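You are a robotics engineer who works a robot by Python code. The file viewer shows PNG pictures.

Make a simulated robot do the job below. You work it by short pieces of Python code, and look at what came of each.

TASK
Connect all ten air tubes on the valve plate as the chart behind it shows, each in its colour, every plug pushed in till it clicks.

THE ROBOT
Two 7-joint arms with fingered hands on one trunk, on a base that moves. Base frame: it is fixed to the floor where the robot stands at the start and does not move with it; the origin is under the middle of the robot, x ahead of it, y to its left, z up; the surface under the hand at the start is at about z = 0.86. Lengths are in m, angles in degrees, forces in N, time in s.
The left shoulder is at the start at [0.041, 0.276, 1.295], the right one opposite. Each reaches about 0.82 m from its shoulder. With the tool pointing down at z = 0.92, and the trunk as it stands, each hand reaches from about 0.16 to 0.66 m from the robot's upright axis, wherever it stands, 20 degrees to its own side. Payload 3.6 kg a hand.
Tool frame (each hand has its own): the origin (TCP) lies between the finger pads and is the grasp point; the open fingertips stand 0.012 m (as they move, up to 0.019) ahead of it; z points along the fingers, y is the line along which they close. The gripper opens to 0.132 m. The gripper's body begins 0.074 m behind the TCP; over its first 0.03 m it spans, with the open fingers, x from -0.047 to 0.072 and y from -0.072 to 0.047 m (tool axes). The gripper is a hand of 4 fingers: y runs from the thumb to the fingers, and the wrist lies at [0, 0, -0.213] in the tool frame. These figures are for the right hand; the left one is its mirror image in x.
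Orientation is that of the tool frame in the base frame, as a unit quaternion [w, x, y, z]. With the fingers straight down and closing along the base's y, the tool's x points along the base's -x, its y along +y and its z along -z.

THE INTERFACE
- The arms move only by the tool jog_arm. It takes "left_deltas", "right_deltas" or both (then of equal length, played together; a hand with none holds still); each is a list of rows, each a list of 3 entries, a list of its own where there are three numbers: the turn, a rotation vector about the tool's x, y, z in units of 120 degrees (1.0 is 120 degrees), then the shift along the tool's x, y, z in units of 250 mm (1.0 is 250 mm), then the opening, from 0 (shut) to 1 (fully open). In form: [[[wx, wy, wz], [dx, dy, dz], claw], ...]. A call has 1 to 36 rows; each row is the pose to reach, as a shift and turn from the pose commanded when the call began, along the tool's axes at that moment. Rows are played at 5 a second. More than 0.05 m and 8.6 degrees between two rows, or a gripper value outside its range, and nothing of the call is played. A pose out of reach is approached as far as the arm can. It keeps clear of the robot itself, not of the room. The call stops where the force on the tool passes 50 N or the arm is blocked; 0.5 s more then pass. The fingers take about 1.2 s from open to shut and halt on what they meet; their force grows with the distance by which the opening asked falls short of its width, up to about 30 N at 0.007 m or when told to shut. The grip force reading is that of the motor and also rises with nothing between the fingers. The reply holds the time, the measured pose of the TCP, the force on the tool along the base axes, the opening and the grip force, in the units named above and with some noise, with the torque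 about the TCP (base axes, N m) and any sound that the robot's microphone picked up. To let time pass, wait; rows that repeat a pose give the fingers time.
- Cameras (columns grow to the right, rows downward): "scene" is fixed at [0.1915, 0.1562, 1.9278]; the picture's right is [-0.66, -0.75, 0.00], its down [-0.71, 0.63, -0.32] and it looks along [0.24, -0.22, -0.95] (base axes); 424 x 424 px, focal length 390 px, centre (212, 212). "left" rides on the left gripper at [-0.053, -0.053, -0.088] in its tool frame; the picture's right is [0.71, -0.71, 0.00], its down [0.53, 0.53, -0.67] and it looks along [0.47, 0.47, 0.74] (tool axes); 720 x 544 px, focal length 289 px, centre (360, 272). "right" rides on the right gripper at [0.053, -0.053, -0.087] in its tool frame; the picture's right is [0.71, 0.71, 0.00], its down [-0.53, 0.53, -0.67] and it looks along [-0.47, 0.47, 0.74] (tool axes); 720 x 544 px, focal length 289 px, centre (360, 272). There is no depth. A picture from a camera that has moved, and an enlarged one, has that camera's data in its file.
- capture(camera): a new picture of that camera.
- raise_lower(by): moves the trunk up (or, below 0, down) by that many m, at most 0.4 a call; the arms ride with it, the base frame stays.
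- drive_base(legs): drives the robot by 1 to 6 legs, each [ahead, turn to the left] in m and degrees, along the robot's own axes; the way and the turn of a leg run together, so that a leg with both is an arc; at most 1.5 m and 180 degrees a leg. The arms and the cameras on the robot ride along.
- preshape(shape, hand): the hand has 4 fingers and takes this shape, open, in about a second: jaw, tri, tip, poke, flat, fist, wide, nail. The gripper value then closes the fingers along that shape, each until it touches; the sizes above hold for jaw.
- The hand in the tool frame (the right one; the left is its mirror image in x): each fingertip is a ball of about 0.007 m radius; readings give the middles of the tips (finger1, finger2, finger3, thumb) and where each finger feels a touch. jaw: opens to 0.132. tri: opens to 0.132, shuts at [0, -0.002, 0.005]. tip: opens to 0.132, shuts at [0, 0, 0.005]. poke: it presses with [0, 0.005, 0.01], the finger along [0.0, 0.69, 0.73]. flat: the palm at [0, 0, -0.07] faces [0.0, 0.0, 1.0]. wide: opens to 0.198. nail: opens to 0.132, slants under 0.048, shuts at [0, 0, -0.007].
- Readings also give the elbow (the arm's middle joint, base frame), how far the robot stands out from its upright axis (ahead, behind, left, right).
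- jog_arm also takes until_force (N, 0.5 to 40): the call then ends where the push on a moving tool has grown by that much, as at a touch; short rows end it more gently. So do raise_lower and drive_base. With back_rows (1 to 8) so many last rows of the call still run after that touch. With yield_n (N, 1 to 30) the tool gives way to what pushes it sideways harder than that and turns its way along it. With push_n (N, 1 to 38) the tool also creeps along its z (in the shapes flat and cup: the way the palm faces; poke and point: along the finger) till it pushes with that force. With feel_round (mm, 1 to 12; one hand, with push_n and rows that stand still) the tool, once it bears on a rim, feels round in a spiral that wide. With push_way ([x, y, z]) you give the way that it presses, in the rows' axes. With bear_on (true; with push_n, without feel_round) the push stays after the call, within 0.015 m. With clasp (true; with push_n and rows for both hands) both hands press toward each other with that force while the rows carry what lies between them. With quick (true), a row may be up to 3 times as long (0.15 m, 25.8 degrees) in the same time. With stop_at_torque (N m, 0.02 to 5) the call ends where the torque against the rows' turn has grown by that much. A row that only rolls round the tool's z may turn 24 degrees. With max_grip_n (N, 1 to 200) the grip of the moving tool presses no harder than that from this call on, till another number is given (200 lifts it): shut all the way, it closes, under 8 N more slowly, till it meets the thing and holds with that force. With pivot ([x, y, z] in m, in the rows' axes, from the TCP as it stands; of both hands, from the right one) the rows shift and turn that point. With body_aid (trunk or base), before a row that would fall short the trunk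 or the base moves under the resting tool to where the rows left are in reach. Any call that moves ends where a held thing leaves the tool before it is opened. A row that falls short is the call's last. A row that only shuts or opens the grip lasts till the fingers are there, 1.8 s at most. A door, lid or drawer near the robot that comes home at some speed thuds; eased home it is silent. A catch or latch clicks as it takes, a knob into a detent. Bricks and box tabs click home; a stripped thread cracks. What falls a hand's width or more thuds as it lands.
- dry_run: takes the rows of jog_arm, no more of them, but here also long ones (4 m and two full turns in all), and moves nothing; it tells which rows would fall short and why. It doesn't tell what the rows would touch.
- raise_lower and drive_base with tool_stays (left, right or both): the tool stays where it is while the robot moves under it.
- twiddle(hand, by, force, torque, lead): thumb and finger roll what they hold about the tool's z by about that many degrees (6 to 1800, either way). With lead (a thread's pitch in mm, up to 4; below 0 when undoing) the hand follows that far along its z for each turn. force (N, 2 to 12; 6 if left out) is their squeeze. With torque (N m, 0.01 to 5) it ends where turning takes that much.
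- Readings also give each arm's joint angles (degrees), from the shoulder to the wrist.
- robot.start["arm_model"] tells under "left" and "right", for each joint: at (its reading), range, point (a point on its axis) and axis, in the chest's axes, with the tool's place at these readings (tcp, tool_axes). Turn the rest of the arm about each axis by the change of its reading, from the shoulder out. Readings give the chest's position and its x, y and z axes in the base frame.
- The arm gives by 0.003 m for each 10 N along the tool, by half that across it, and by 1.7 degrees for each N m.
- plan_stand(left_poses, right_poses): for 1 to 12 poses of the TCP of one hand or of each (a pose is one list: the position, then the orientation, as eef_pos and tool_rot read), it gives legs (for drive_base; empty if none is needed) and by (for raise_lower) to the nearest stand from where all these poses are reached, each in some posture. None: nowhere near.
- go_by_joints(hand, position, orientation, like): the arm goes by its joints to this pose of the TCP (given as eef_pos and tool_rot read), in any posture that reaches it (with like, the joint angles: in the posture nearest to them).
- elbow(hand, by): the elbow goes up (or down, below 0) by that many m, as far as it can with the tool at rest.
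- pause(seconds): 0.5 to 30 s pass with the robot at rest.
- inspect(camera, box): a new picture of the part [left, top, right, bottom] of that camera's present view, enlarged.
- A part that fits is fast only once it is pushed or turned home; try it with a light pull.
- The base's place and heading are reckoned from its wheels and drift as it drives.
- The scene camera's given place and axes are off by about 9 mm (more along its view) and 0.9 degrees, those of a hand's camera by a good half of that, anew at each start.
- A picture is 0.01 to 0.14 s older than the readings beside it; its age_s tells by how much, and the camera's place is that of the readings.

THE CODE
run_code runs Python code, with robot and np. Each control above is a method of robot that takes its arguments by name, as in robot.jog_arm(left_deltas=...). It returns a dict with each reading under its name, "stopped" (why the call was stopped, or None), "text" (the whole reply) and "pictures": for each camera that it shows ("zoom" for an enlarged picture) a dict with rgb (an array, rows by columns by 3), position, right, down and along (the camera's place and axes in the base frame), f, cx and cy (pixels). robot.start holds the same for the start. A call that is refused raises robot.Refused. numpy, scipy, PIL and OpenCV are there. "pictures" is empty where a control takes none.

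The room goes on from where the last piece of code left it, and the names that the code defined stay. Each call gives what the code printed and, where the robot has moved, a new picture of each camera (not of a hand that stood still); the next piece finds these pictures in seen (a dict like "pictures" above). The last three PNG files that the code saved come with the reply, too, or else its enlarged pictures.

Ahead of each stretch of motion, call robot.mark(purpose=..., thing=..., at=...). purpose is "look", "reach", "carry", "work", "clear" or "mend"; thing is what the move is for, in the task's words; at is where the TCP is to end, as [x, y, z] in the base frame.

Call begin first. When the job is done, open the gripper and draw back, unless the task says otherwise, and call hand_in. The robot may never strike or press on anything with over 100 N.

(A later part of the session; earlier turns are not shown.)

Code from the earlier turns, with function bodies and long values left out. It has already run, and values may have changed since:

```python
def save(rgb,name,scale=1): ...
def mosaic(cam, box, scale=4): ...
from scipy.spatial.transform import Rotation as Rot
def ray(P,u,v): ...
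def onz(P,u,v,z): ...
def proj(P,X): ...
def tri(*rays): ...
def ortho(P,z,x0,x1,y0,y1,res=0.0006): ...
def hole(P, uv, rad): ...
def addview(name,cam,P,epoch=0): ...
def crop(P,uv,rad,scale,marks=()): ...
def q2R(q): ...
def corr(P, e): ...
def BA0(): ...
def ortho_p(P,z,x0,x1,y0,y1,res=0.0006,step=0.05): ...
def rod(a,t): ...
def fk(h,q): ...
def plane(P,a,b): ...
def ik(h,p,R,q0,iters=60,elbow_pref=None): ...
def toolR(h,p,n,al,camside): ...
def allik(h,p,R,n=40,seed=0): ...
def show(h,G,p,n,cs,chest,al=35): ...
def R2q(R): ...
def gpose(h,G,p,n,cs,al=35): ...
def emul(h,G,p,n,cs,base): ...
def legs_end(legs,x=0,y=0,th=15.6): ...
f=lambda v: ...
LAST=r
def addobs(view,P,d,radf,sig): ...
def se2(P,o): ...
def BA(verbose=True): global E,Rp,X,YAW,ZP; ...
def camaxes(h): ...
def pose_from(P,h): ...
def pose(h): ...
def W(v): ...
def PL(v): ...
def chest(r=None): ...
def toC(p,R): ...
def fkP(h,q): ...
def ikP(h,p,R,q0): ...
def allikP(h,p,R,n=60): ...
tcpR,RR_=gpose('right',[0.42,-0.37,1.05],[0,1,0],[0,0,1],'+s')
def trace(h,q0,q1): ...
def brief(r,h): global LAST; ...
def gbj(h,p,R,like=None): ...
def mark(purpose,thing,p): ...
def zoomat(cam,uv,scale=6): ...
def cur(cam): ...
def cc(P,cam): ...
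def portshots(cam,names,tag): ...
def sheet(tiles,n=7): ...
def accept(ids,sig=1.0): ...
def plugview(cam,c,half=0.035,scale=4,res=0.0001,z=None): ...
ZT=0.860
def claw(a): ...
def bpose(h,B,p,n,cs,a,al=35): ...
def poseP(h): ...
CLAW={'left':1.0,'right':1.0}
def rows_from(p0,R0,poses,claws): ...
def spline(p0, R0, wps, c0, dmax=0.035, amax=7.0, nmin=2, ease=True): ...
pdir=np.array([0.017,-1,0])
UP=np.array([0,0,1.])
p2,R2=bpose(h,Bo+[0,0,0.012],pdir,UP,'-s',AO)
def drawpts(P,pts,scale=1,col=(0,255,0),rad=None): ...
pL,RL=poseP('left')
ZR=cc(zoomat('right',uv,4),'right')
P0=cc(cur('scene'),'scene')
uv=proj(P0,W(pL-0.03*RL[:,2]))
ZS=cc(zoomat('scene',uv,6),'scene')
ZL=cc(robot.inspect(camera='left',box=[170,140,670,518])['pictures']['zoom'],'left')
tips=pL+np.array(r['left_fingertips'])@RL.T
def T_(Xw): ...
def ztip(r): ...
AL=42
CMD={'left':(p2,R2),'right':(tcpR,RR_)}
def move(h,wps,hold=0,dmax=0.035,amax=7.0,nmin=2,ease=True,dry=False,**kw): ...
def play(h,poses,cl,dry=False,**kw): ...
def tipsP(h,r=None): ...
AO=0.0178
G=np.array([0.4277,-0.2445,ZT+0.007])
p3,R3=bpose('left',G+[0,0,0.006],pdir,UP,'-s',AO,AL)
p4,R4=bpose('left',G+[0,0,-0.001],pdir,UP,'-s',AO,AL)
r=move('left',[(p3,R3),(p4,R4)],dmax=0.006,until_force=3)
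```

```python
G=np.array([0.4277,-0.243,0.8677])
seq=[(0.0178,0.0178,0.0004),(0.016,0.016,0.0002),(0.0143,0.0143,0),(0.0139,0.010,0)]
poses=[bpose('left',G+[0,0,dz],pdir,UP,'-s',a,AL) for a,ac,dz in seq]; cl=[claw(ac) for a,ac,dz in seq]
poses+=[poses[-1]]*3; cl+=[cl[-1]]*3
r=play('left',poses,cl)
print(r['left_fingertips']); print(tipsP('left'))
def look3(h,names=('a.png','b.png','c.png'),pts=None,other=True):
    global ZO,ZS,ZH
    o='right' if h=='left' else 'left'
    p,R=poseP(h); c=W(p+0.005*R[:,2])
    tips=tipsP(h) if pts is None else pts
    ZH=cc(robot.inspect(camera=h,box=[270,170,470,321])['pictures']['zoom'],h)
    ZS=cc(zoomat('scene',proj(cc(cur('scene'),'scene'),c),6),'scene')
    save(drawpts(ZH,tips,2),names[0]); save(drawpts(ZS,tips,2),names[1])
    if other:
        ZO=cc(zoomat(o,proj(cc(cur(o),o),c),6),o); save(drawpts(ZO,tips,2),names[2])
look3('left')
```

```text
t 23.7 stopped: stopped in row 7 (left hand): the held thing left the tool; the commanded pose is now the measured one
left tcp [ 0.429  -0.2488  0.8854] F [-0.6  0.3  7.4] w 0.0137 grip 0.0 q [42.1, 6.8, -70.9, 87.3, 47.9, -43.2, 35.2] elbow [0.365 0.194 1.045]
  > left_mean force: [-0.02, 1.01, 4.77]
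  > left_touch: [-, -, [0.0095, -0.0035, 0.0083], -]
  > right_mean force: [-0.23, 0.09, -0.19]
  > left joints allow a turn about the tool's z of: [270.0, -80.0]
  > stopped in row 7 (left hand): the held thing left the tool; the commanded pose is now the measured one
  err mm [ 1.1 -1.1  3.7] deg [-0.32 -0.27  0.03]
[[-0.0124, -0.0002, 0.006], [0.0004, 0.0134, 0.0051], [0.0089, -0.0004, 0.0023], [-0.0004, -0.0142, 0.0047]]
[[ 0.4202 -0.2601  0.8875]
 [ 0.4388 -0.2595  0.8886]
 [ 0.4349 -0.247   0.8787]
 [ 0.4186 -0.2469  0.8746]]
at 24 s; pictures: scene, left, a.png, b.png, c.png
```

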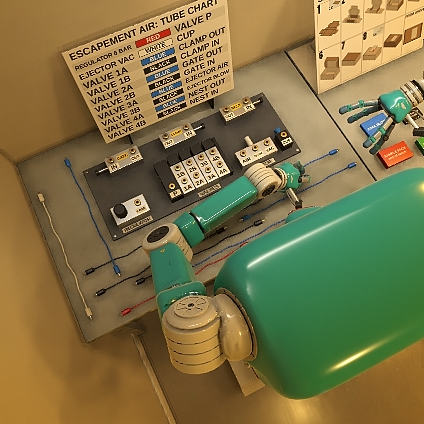

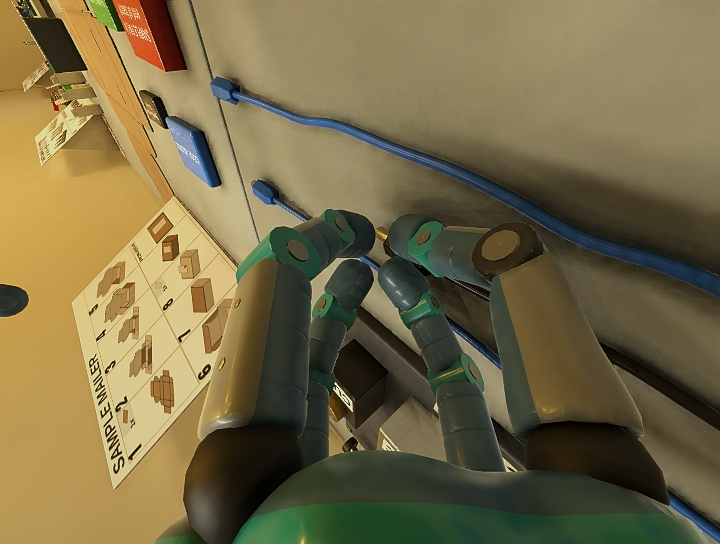

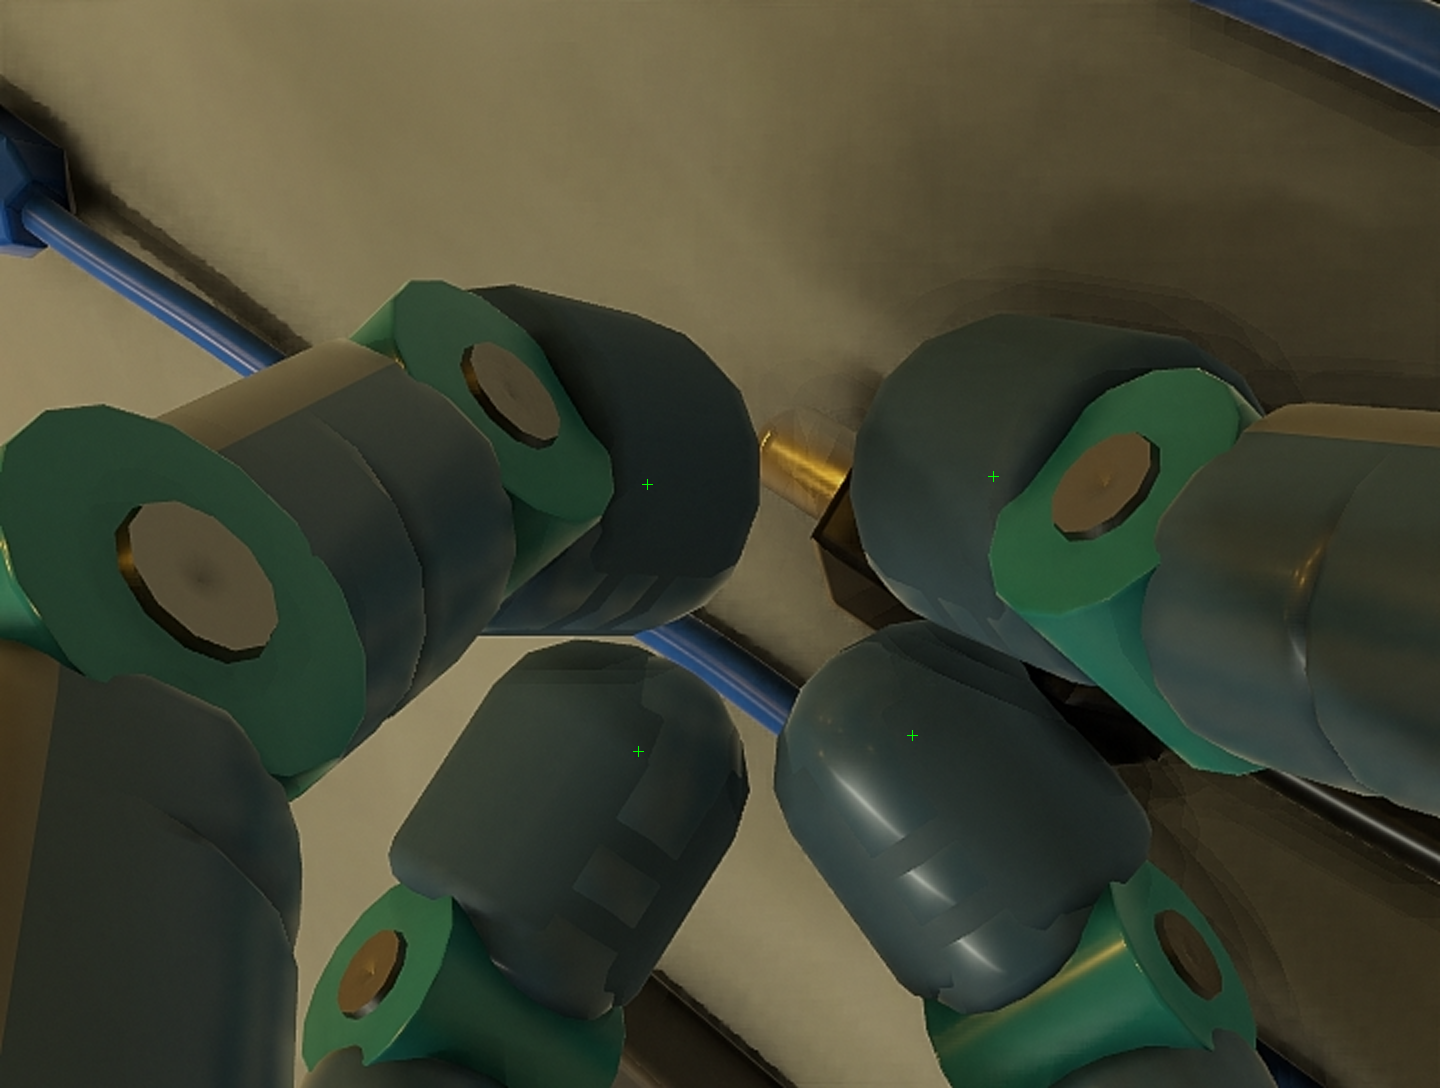

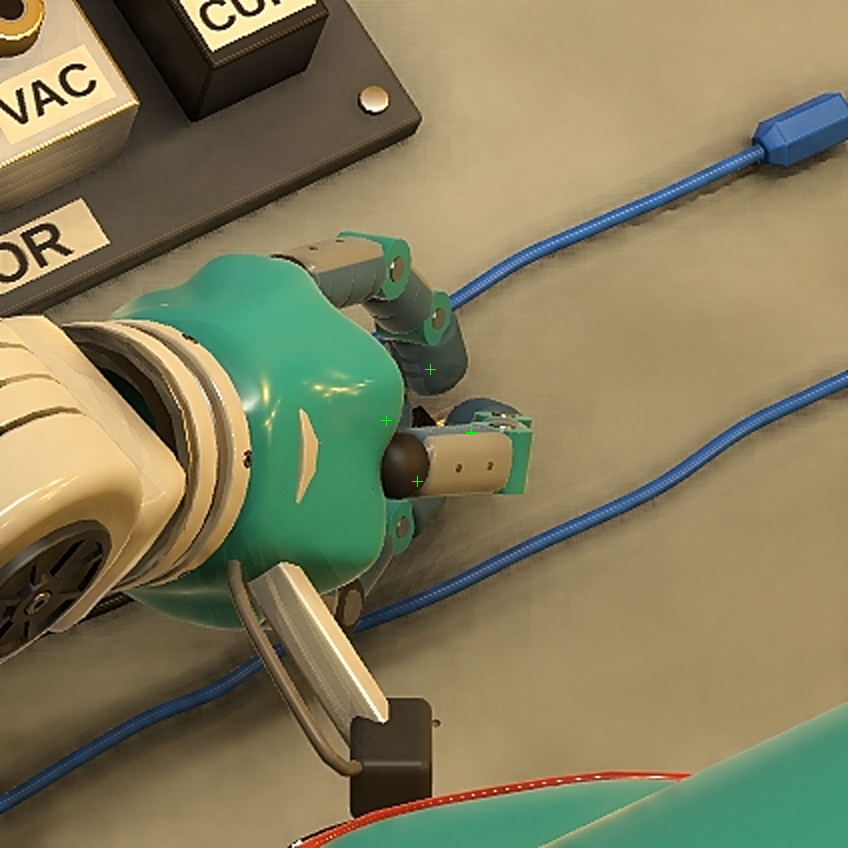

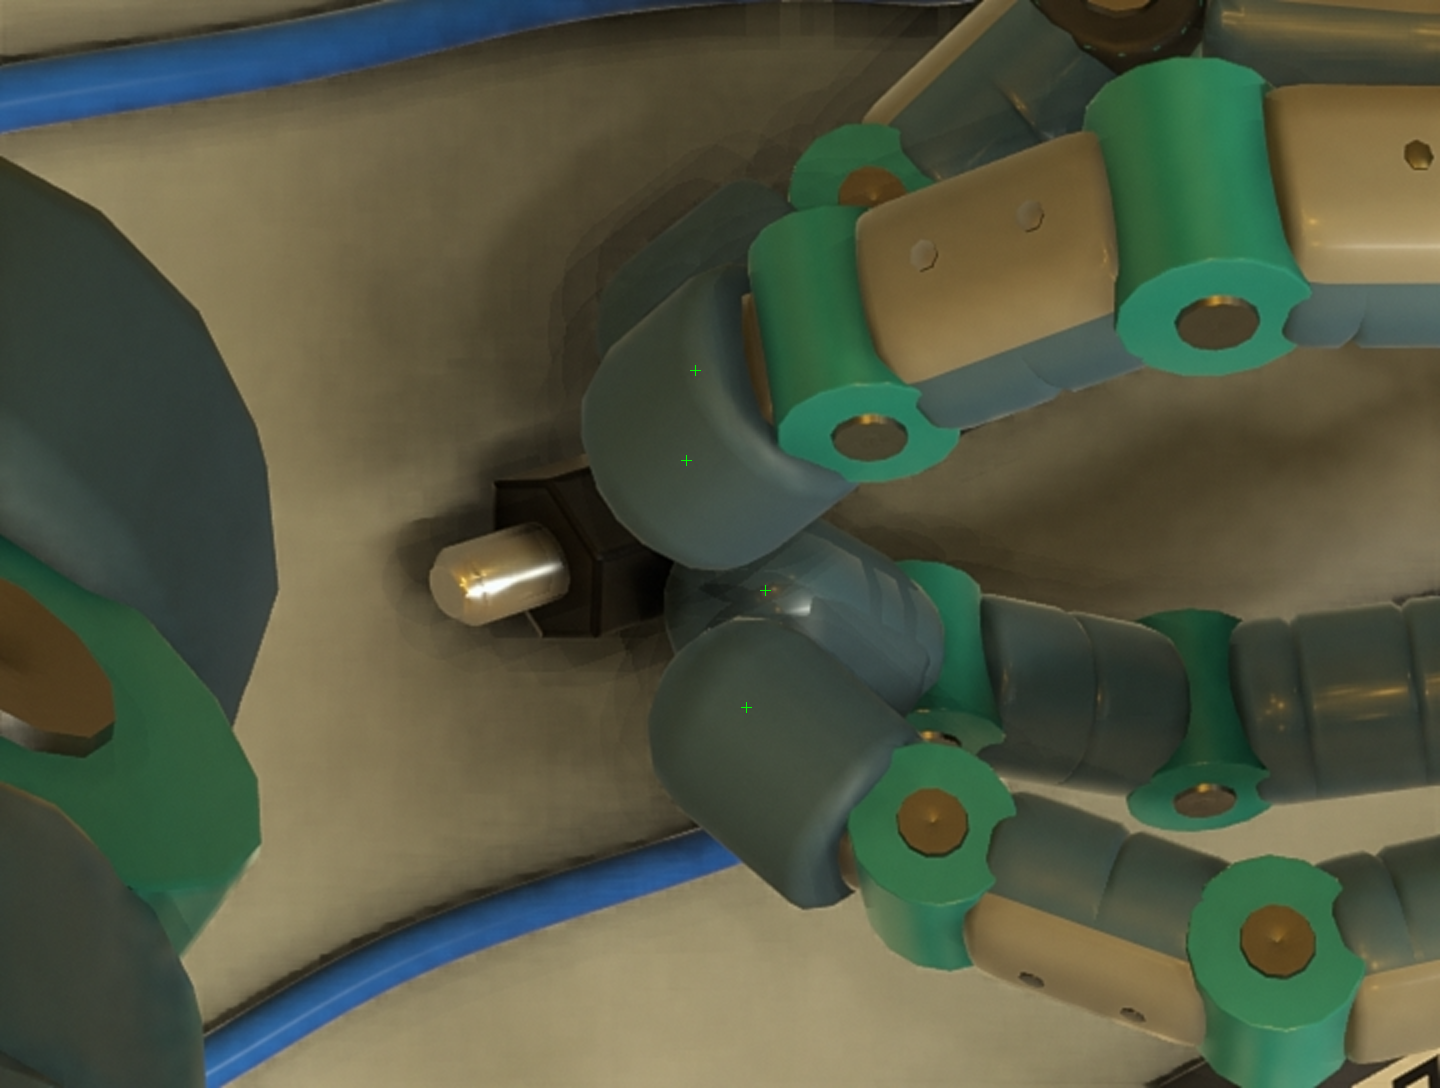

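```python
mark('mend','black tube for VALVE 4B - NEST IN',p4)
CMD['left']=poseP('left')
Bm=np.array([0.4277,-0.2435,0.8685])
poses=[CMD['left'],bpose('left',Bm,pdir,UP,'-s',AO,AL)]; poses+=[poses[-1]]*4
r=play('left',poses,[claw(0.014)]+[claw(AO)]*5)
print(r['left_fingertips']); print(tipsP('left'))
look3('left')
save(np.hstack([plugview('left',[0.428,-0.247],0.025),plugview('right',[0.428,-0.247],0.025,6)]),'b.png')
```

```text
t 26.2 stopped: None
left tcp [ 0.4272 -0.251   0.883 ] F [0.5 0.4 3.2] w 0.0363 grip 0.1 q [42.2, 6.2, -71.1, 86.6, 48.0, -43.7, 35.4] elbow [0.369 0.19  1.048]
  > left_mean force: [0.29, -0.08, 2.64]
  > left_touch: [-, -, [0.0282, -0.0044, 0.0096], [0.0035, -0.0259, 0.0117]]
  > right_mean force: [-0.06, 0.06, -0.08]
  > left joints allow a turn about the tool's z of: [270.0, -80.0]
  err mm [-0.7 -0.2 -2.1] deg [ 0.24  0.09 -0.01]
[[-0.0244, 0.0001, 0.0044], [0.0001, 0.025, 0.0048], [0.0235, 0.0003, 0.0046], [0.0006, -0.0249, 0.0054]]
[[ 0.4102 -0.267   0.8929]
 [ 0.4452 -0.267   0.8928]
 [ 0.4438 -0.244   0.8677]
 [ 0.4098 -0.244   0.8661]]
at 26 s; pictures: scene, left, a.png, c.png, b.png
```

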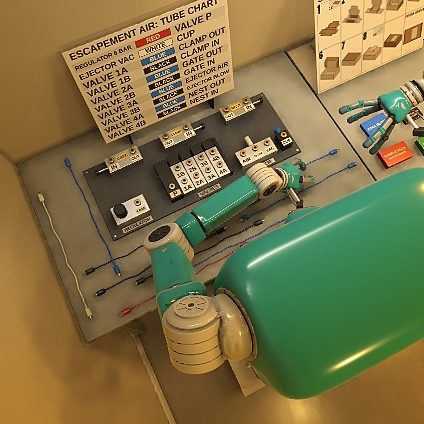

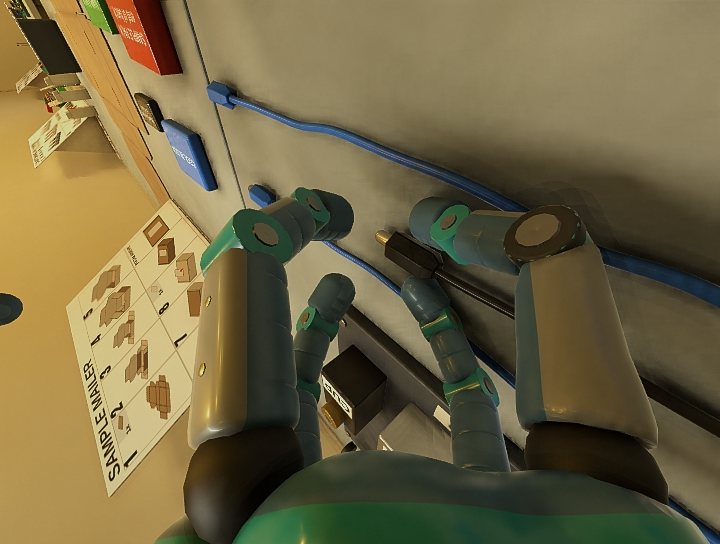

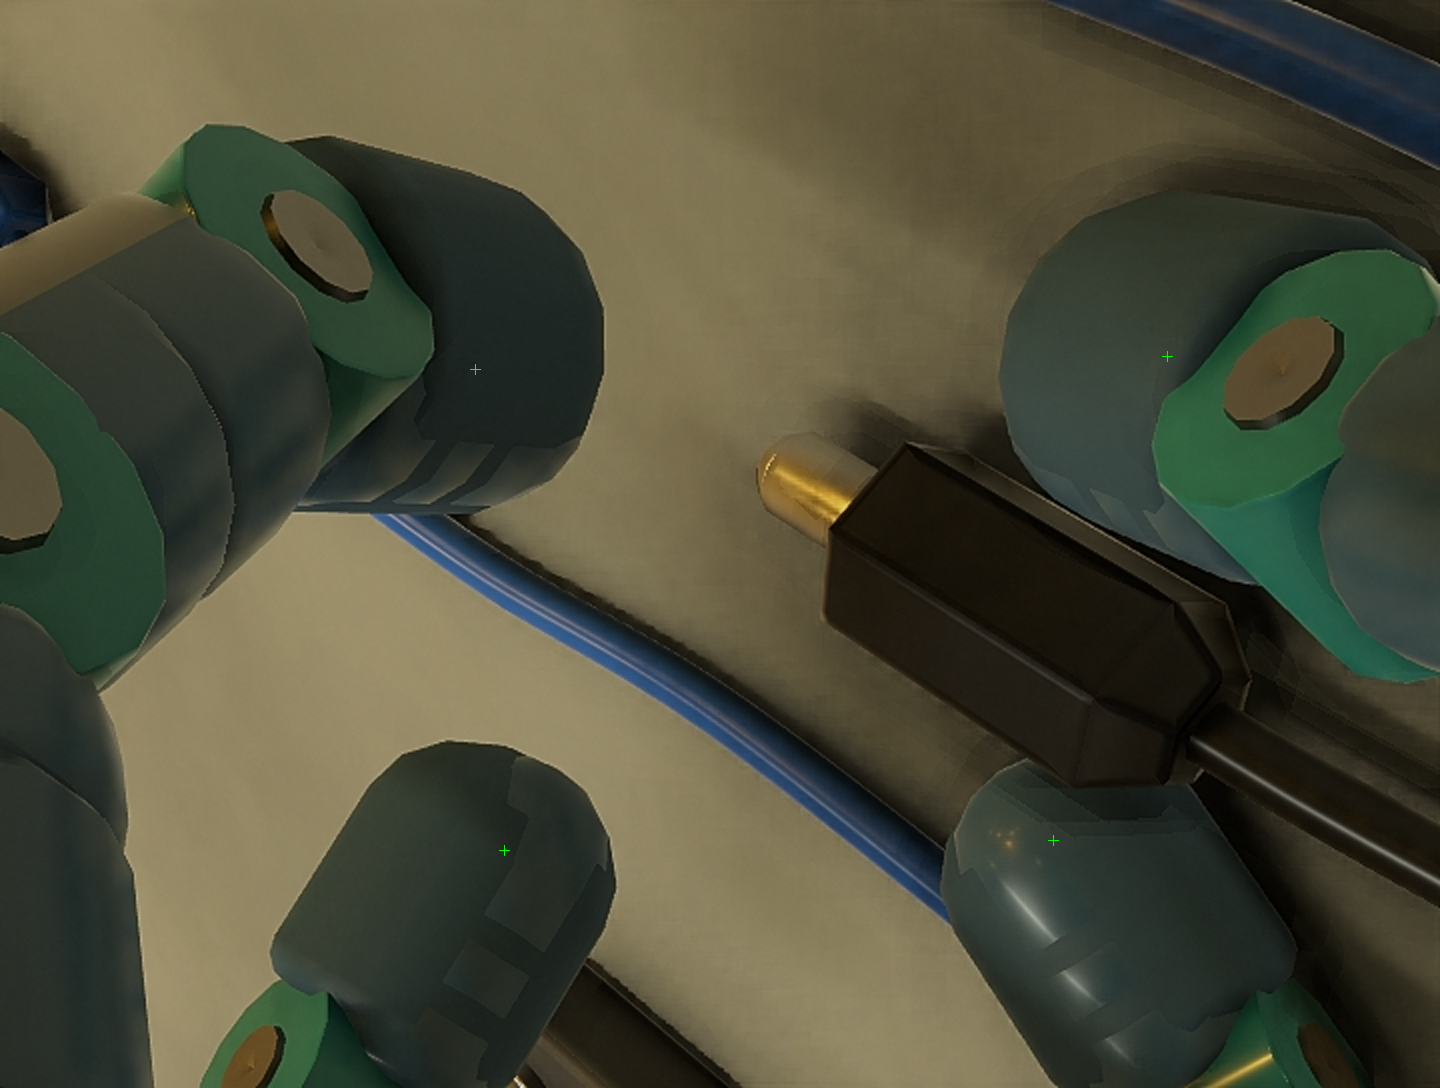

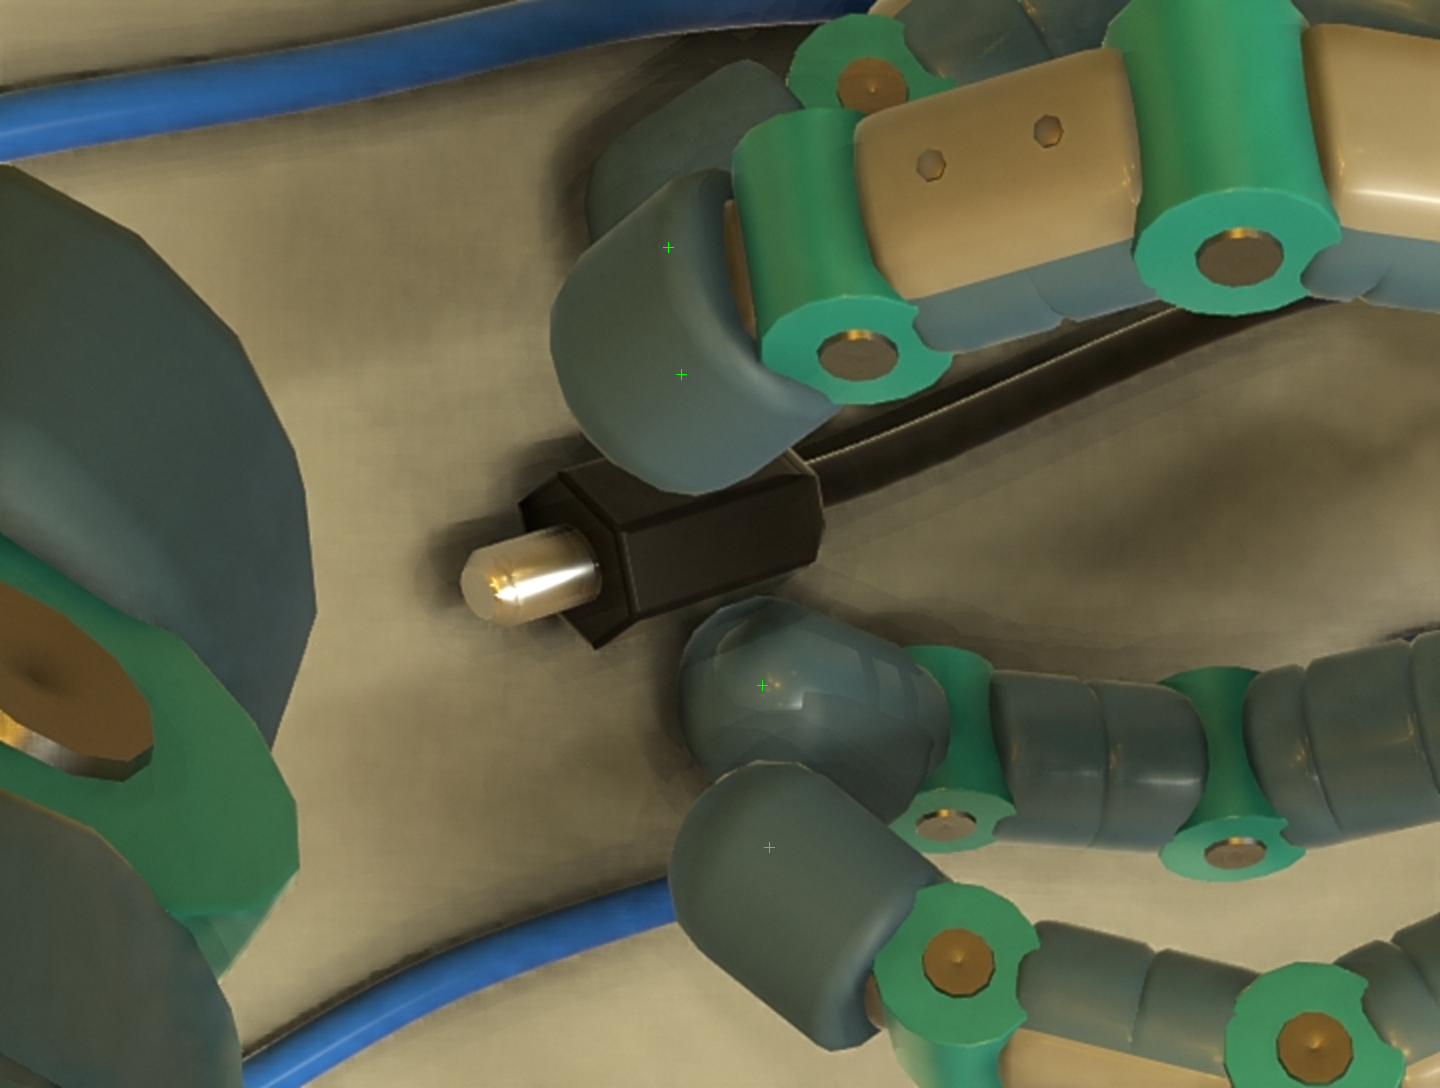

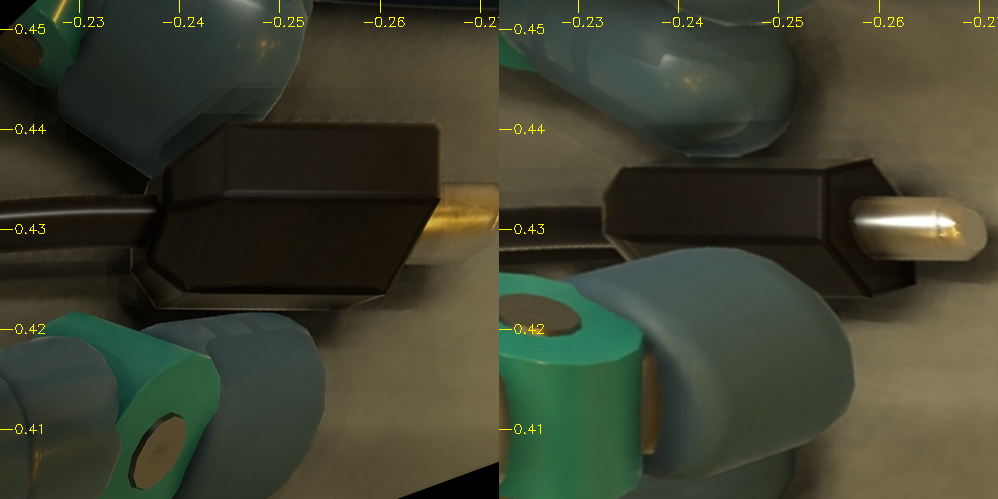

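```python
CMD['left']=poseP('left')
G=np.array([0.4300,-0.2438,0.8672])
seq=[0.0178,0.0165,0.0165,0.0152,0.0152,0.0139,0.0139,0.0139,0.0139]
poses=[bpose('left',G,pdir,UP,'-s',a,AL) for a in seq]; cl=[claw(a) for a in seq]
r=play('left',poses,cl,max_grip_n=6)
print(r['left_fingertips']); print(tipsP('left'))
look3('left')
```

```text
t 28.3 stopped: None
left tcp [ 0.4306 -0.2495  0.8817] F [0.3 0.4 1.8] w 0.0256 grip 0.0 q [42.0, 6.5, -71.1, 86.3, 48.5, -42.9, 34.6] elbow [0.368 0.19  1.048]
  > left_mean force: [0.12, 0.05, 0.92]
  > left_touch: [-, -, [0.0221, -0.0041, 0.0083], [0.0044, -0.0199, 0.0123]]
  > right_mean force: [-0.17, 0.12, -0.12]
  > left joints allow a turn about the tool's z of: [280.0, -80.0]
  err mm [-0.3 -1.6 -0.3] deg [0.15 0.02 0.08]
[[-0.019, -0.0001, 0.0049], [0.0002, 0.019, 0.005], [0.0184, 0.0008, 0.0044], [0.0001, -0.0191, 0.0044]]
[[ 0.4165 -0.2638  0.8872]
 [ 0.4436 -0.2633  0.8871]
 [ 0.4432 -0.2456  0.8684]
 [ 0.4162 -0.2453  0.8676]]
at 28 s; pictures: scene, left, a.png, b.png, c.png
```

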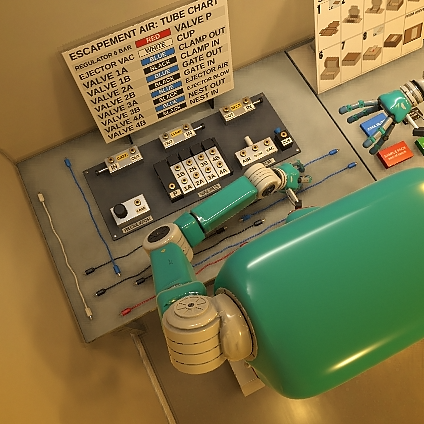

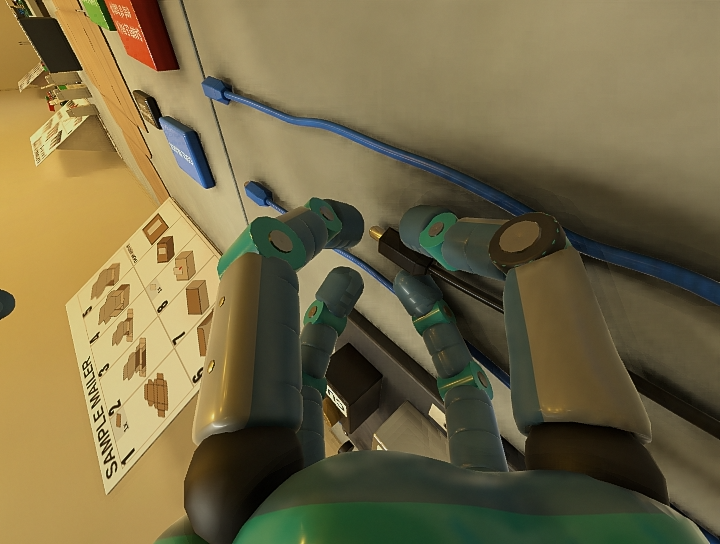

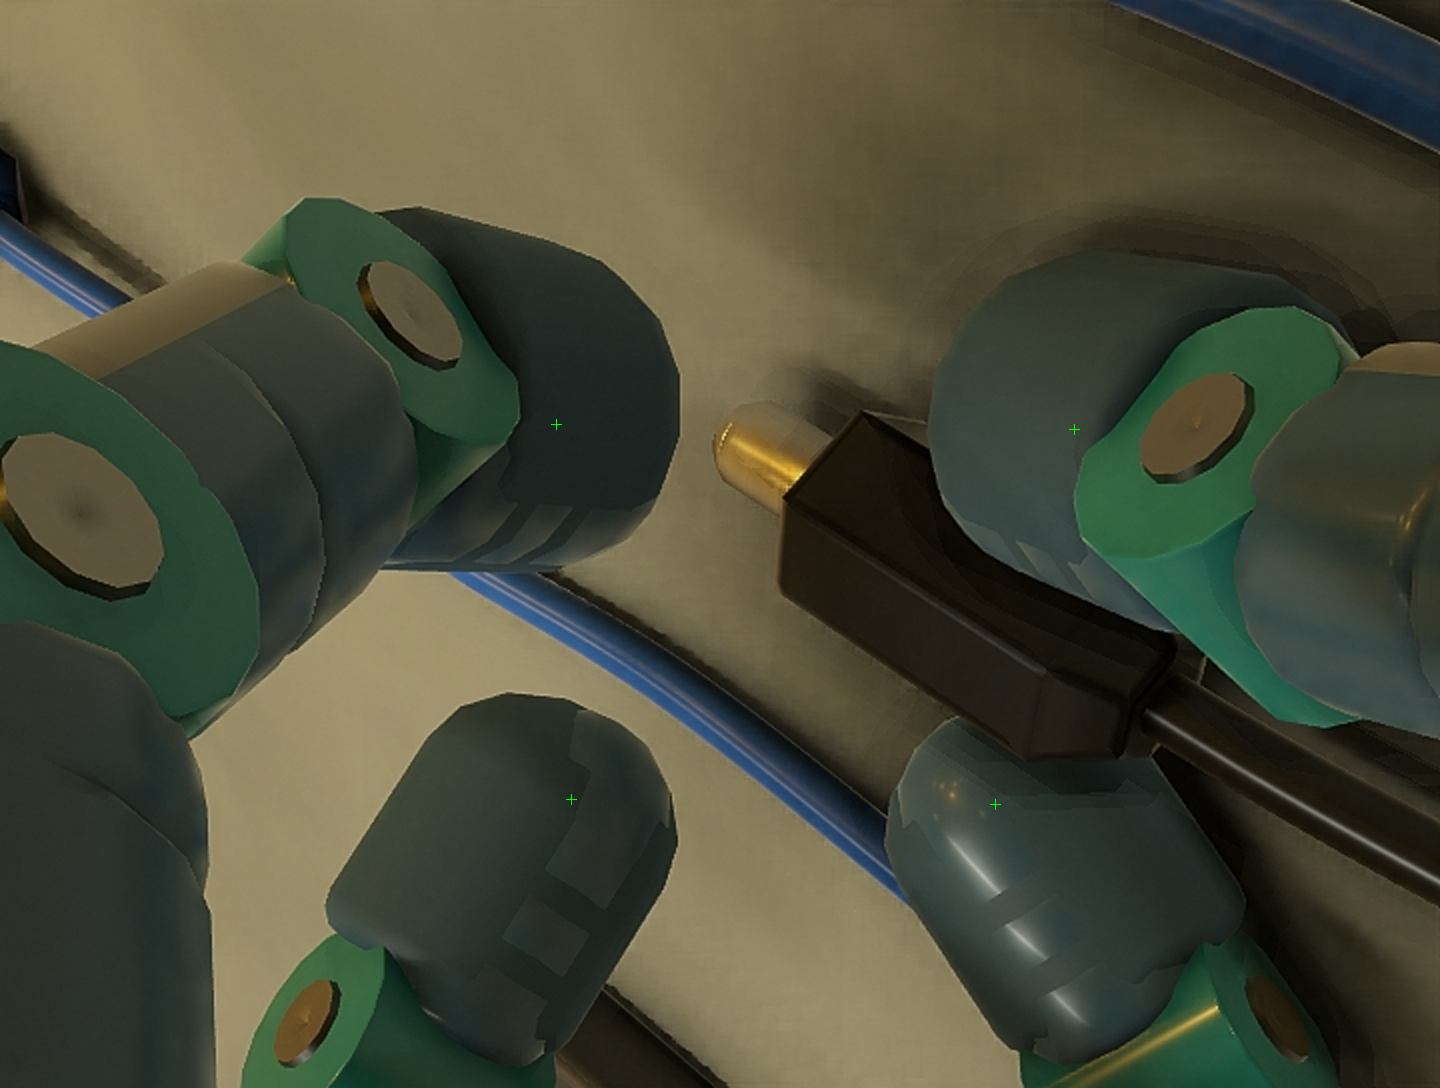

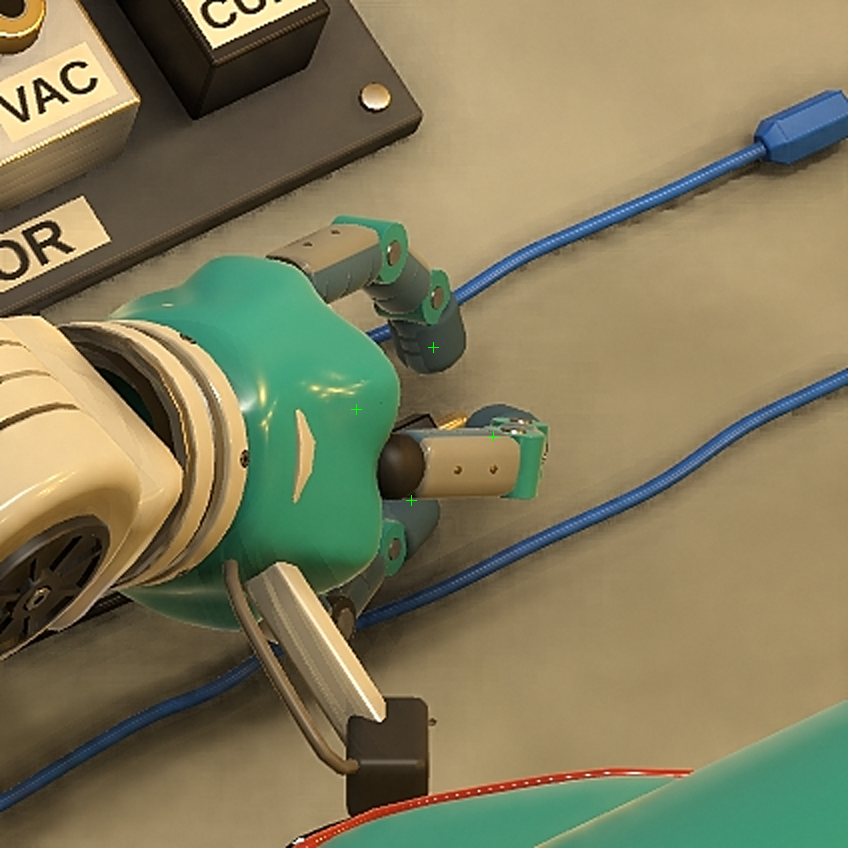

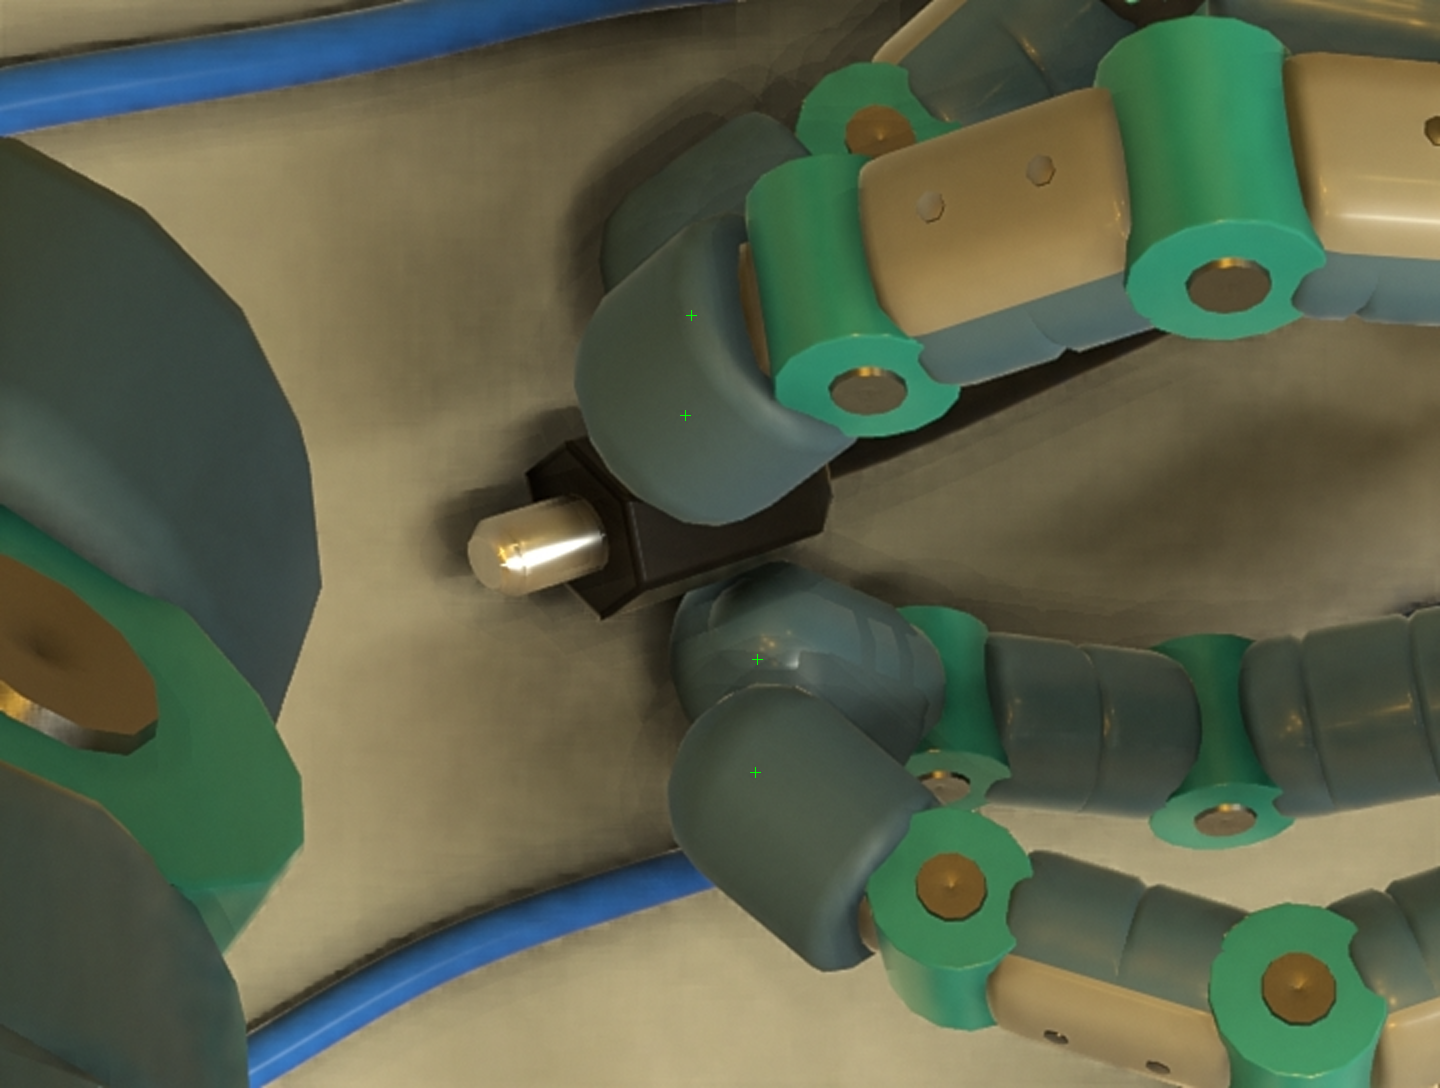

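```python
poses=[bpose('left',G,pdir,UP,'-s',0.0134,AL)]*4
r=play('left',poses,[claw(0.0125)]*4,max_grip_n=6)
print(r['left_fingertips']); print(tipsP('left'))
look3('left')
```

```text
t 29.6 stopped: None
left tcp [ 0.4306 -0.2473  0.8809] F [ 0.5 -0.3  0.6] w 0.0212 grip 1.4 q [42.0, 6.7, -71.1, 86.3, 48.5, -42.9, 34.6] elbow [0.368 0.19  1.048]
  > left_mean force: [-0.2, -0.2, 0.12]
  > left_touch: [-, -, [0.0145, -0.0045, 0.0059], [0.0057, -0.015, 0.0065]]
  > right_mean force: [0.14, 0.14, -0.18]
  > left joints allow a turn about the tool's z of: [280.0, -80.0]
  err mm [-0.8  0.1 -1.1] deg [ 0.1  -0.07  0.14]
[[-0.0139, -0.0001, 0.0047], [0.0005, 0.0133, 0.0046], [0.0152, -0.0006, 0.0045], [0.0, -0.0166, 0.0047]]
[[ 0.4196 -0.2591  0.8834]
 [ 0.4392 -0.2582  0.883 ]
 [ 0.4395 -0.2446  0.8681]
 [ 0.4175 -0.2448  0.8675]]
at 30 s; pictures: scene, left, a.png, b.png, c.png
```

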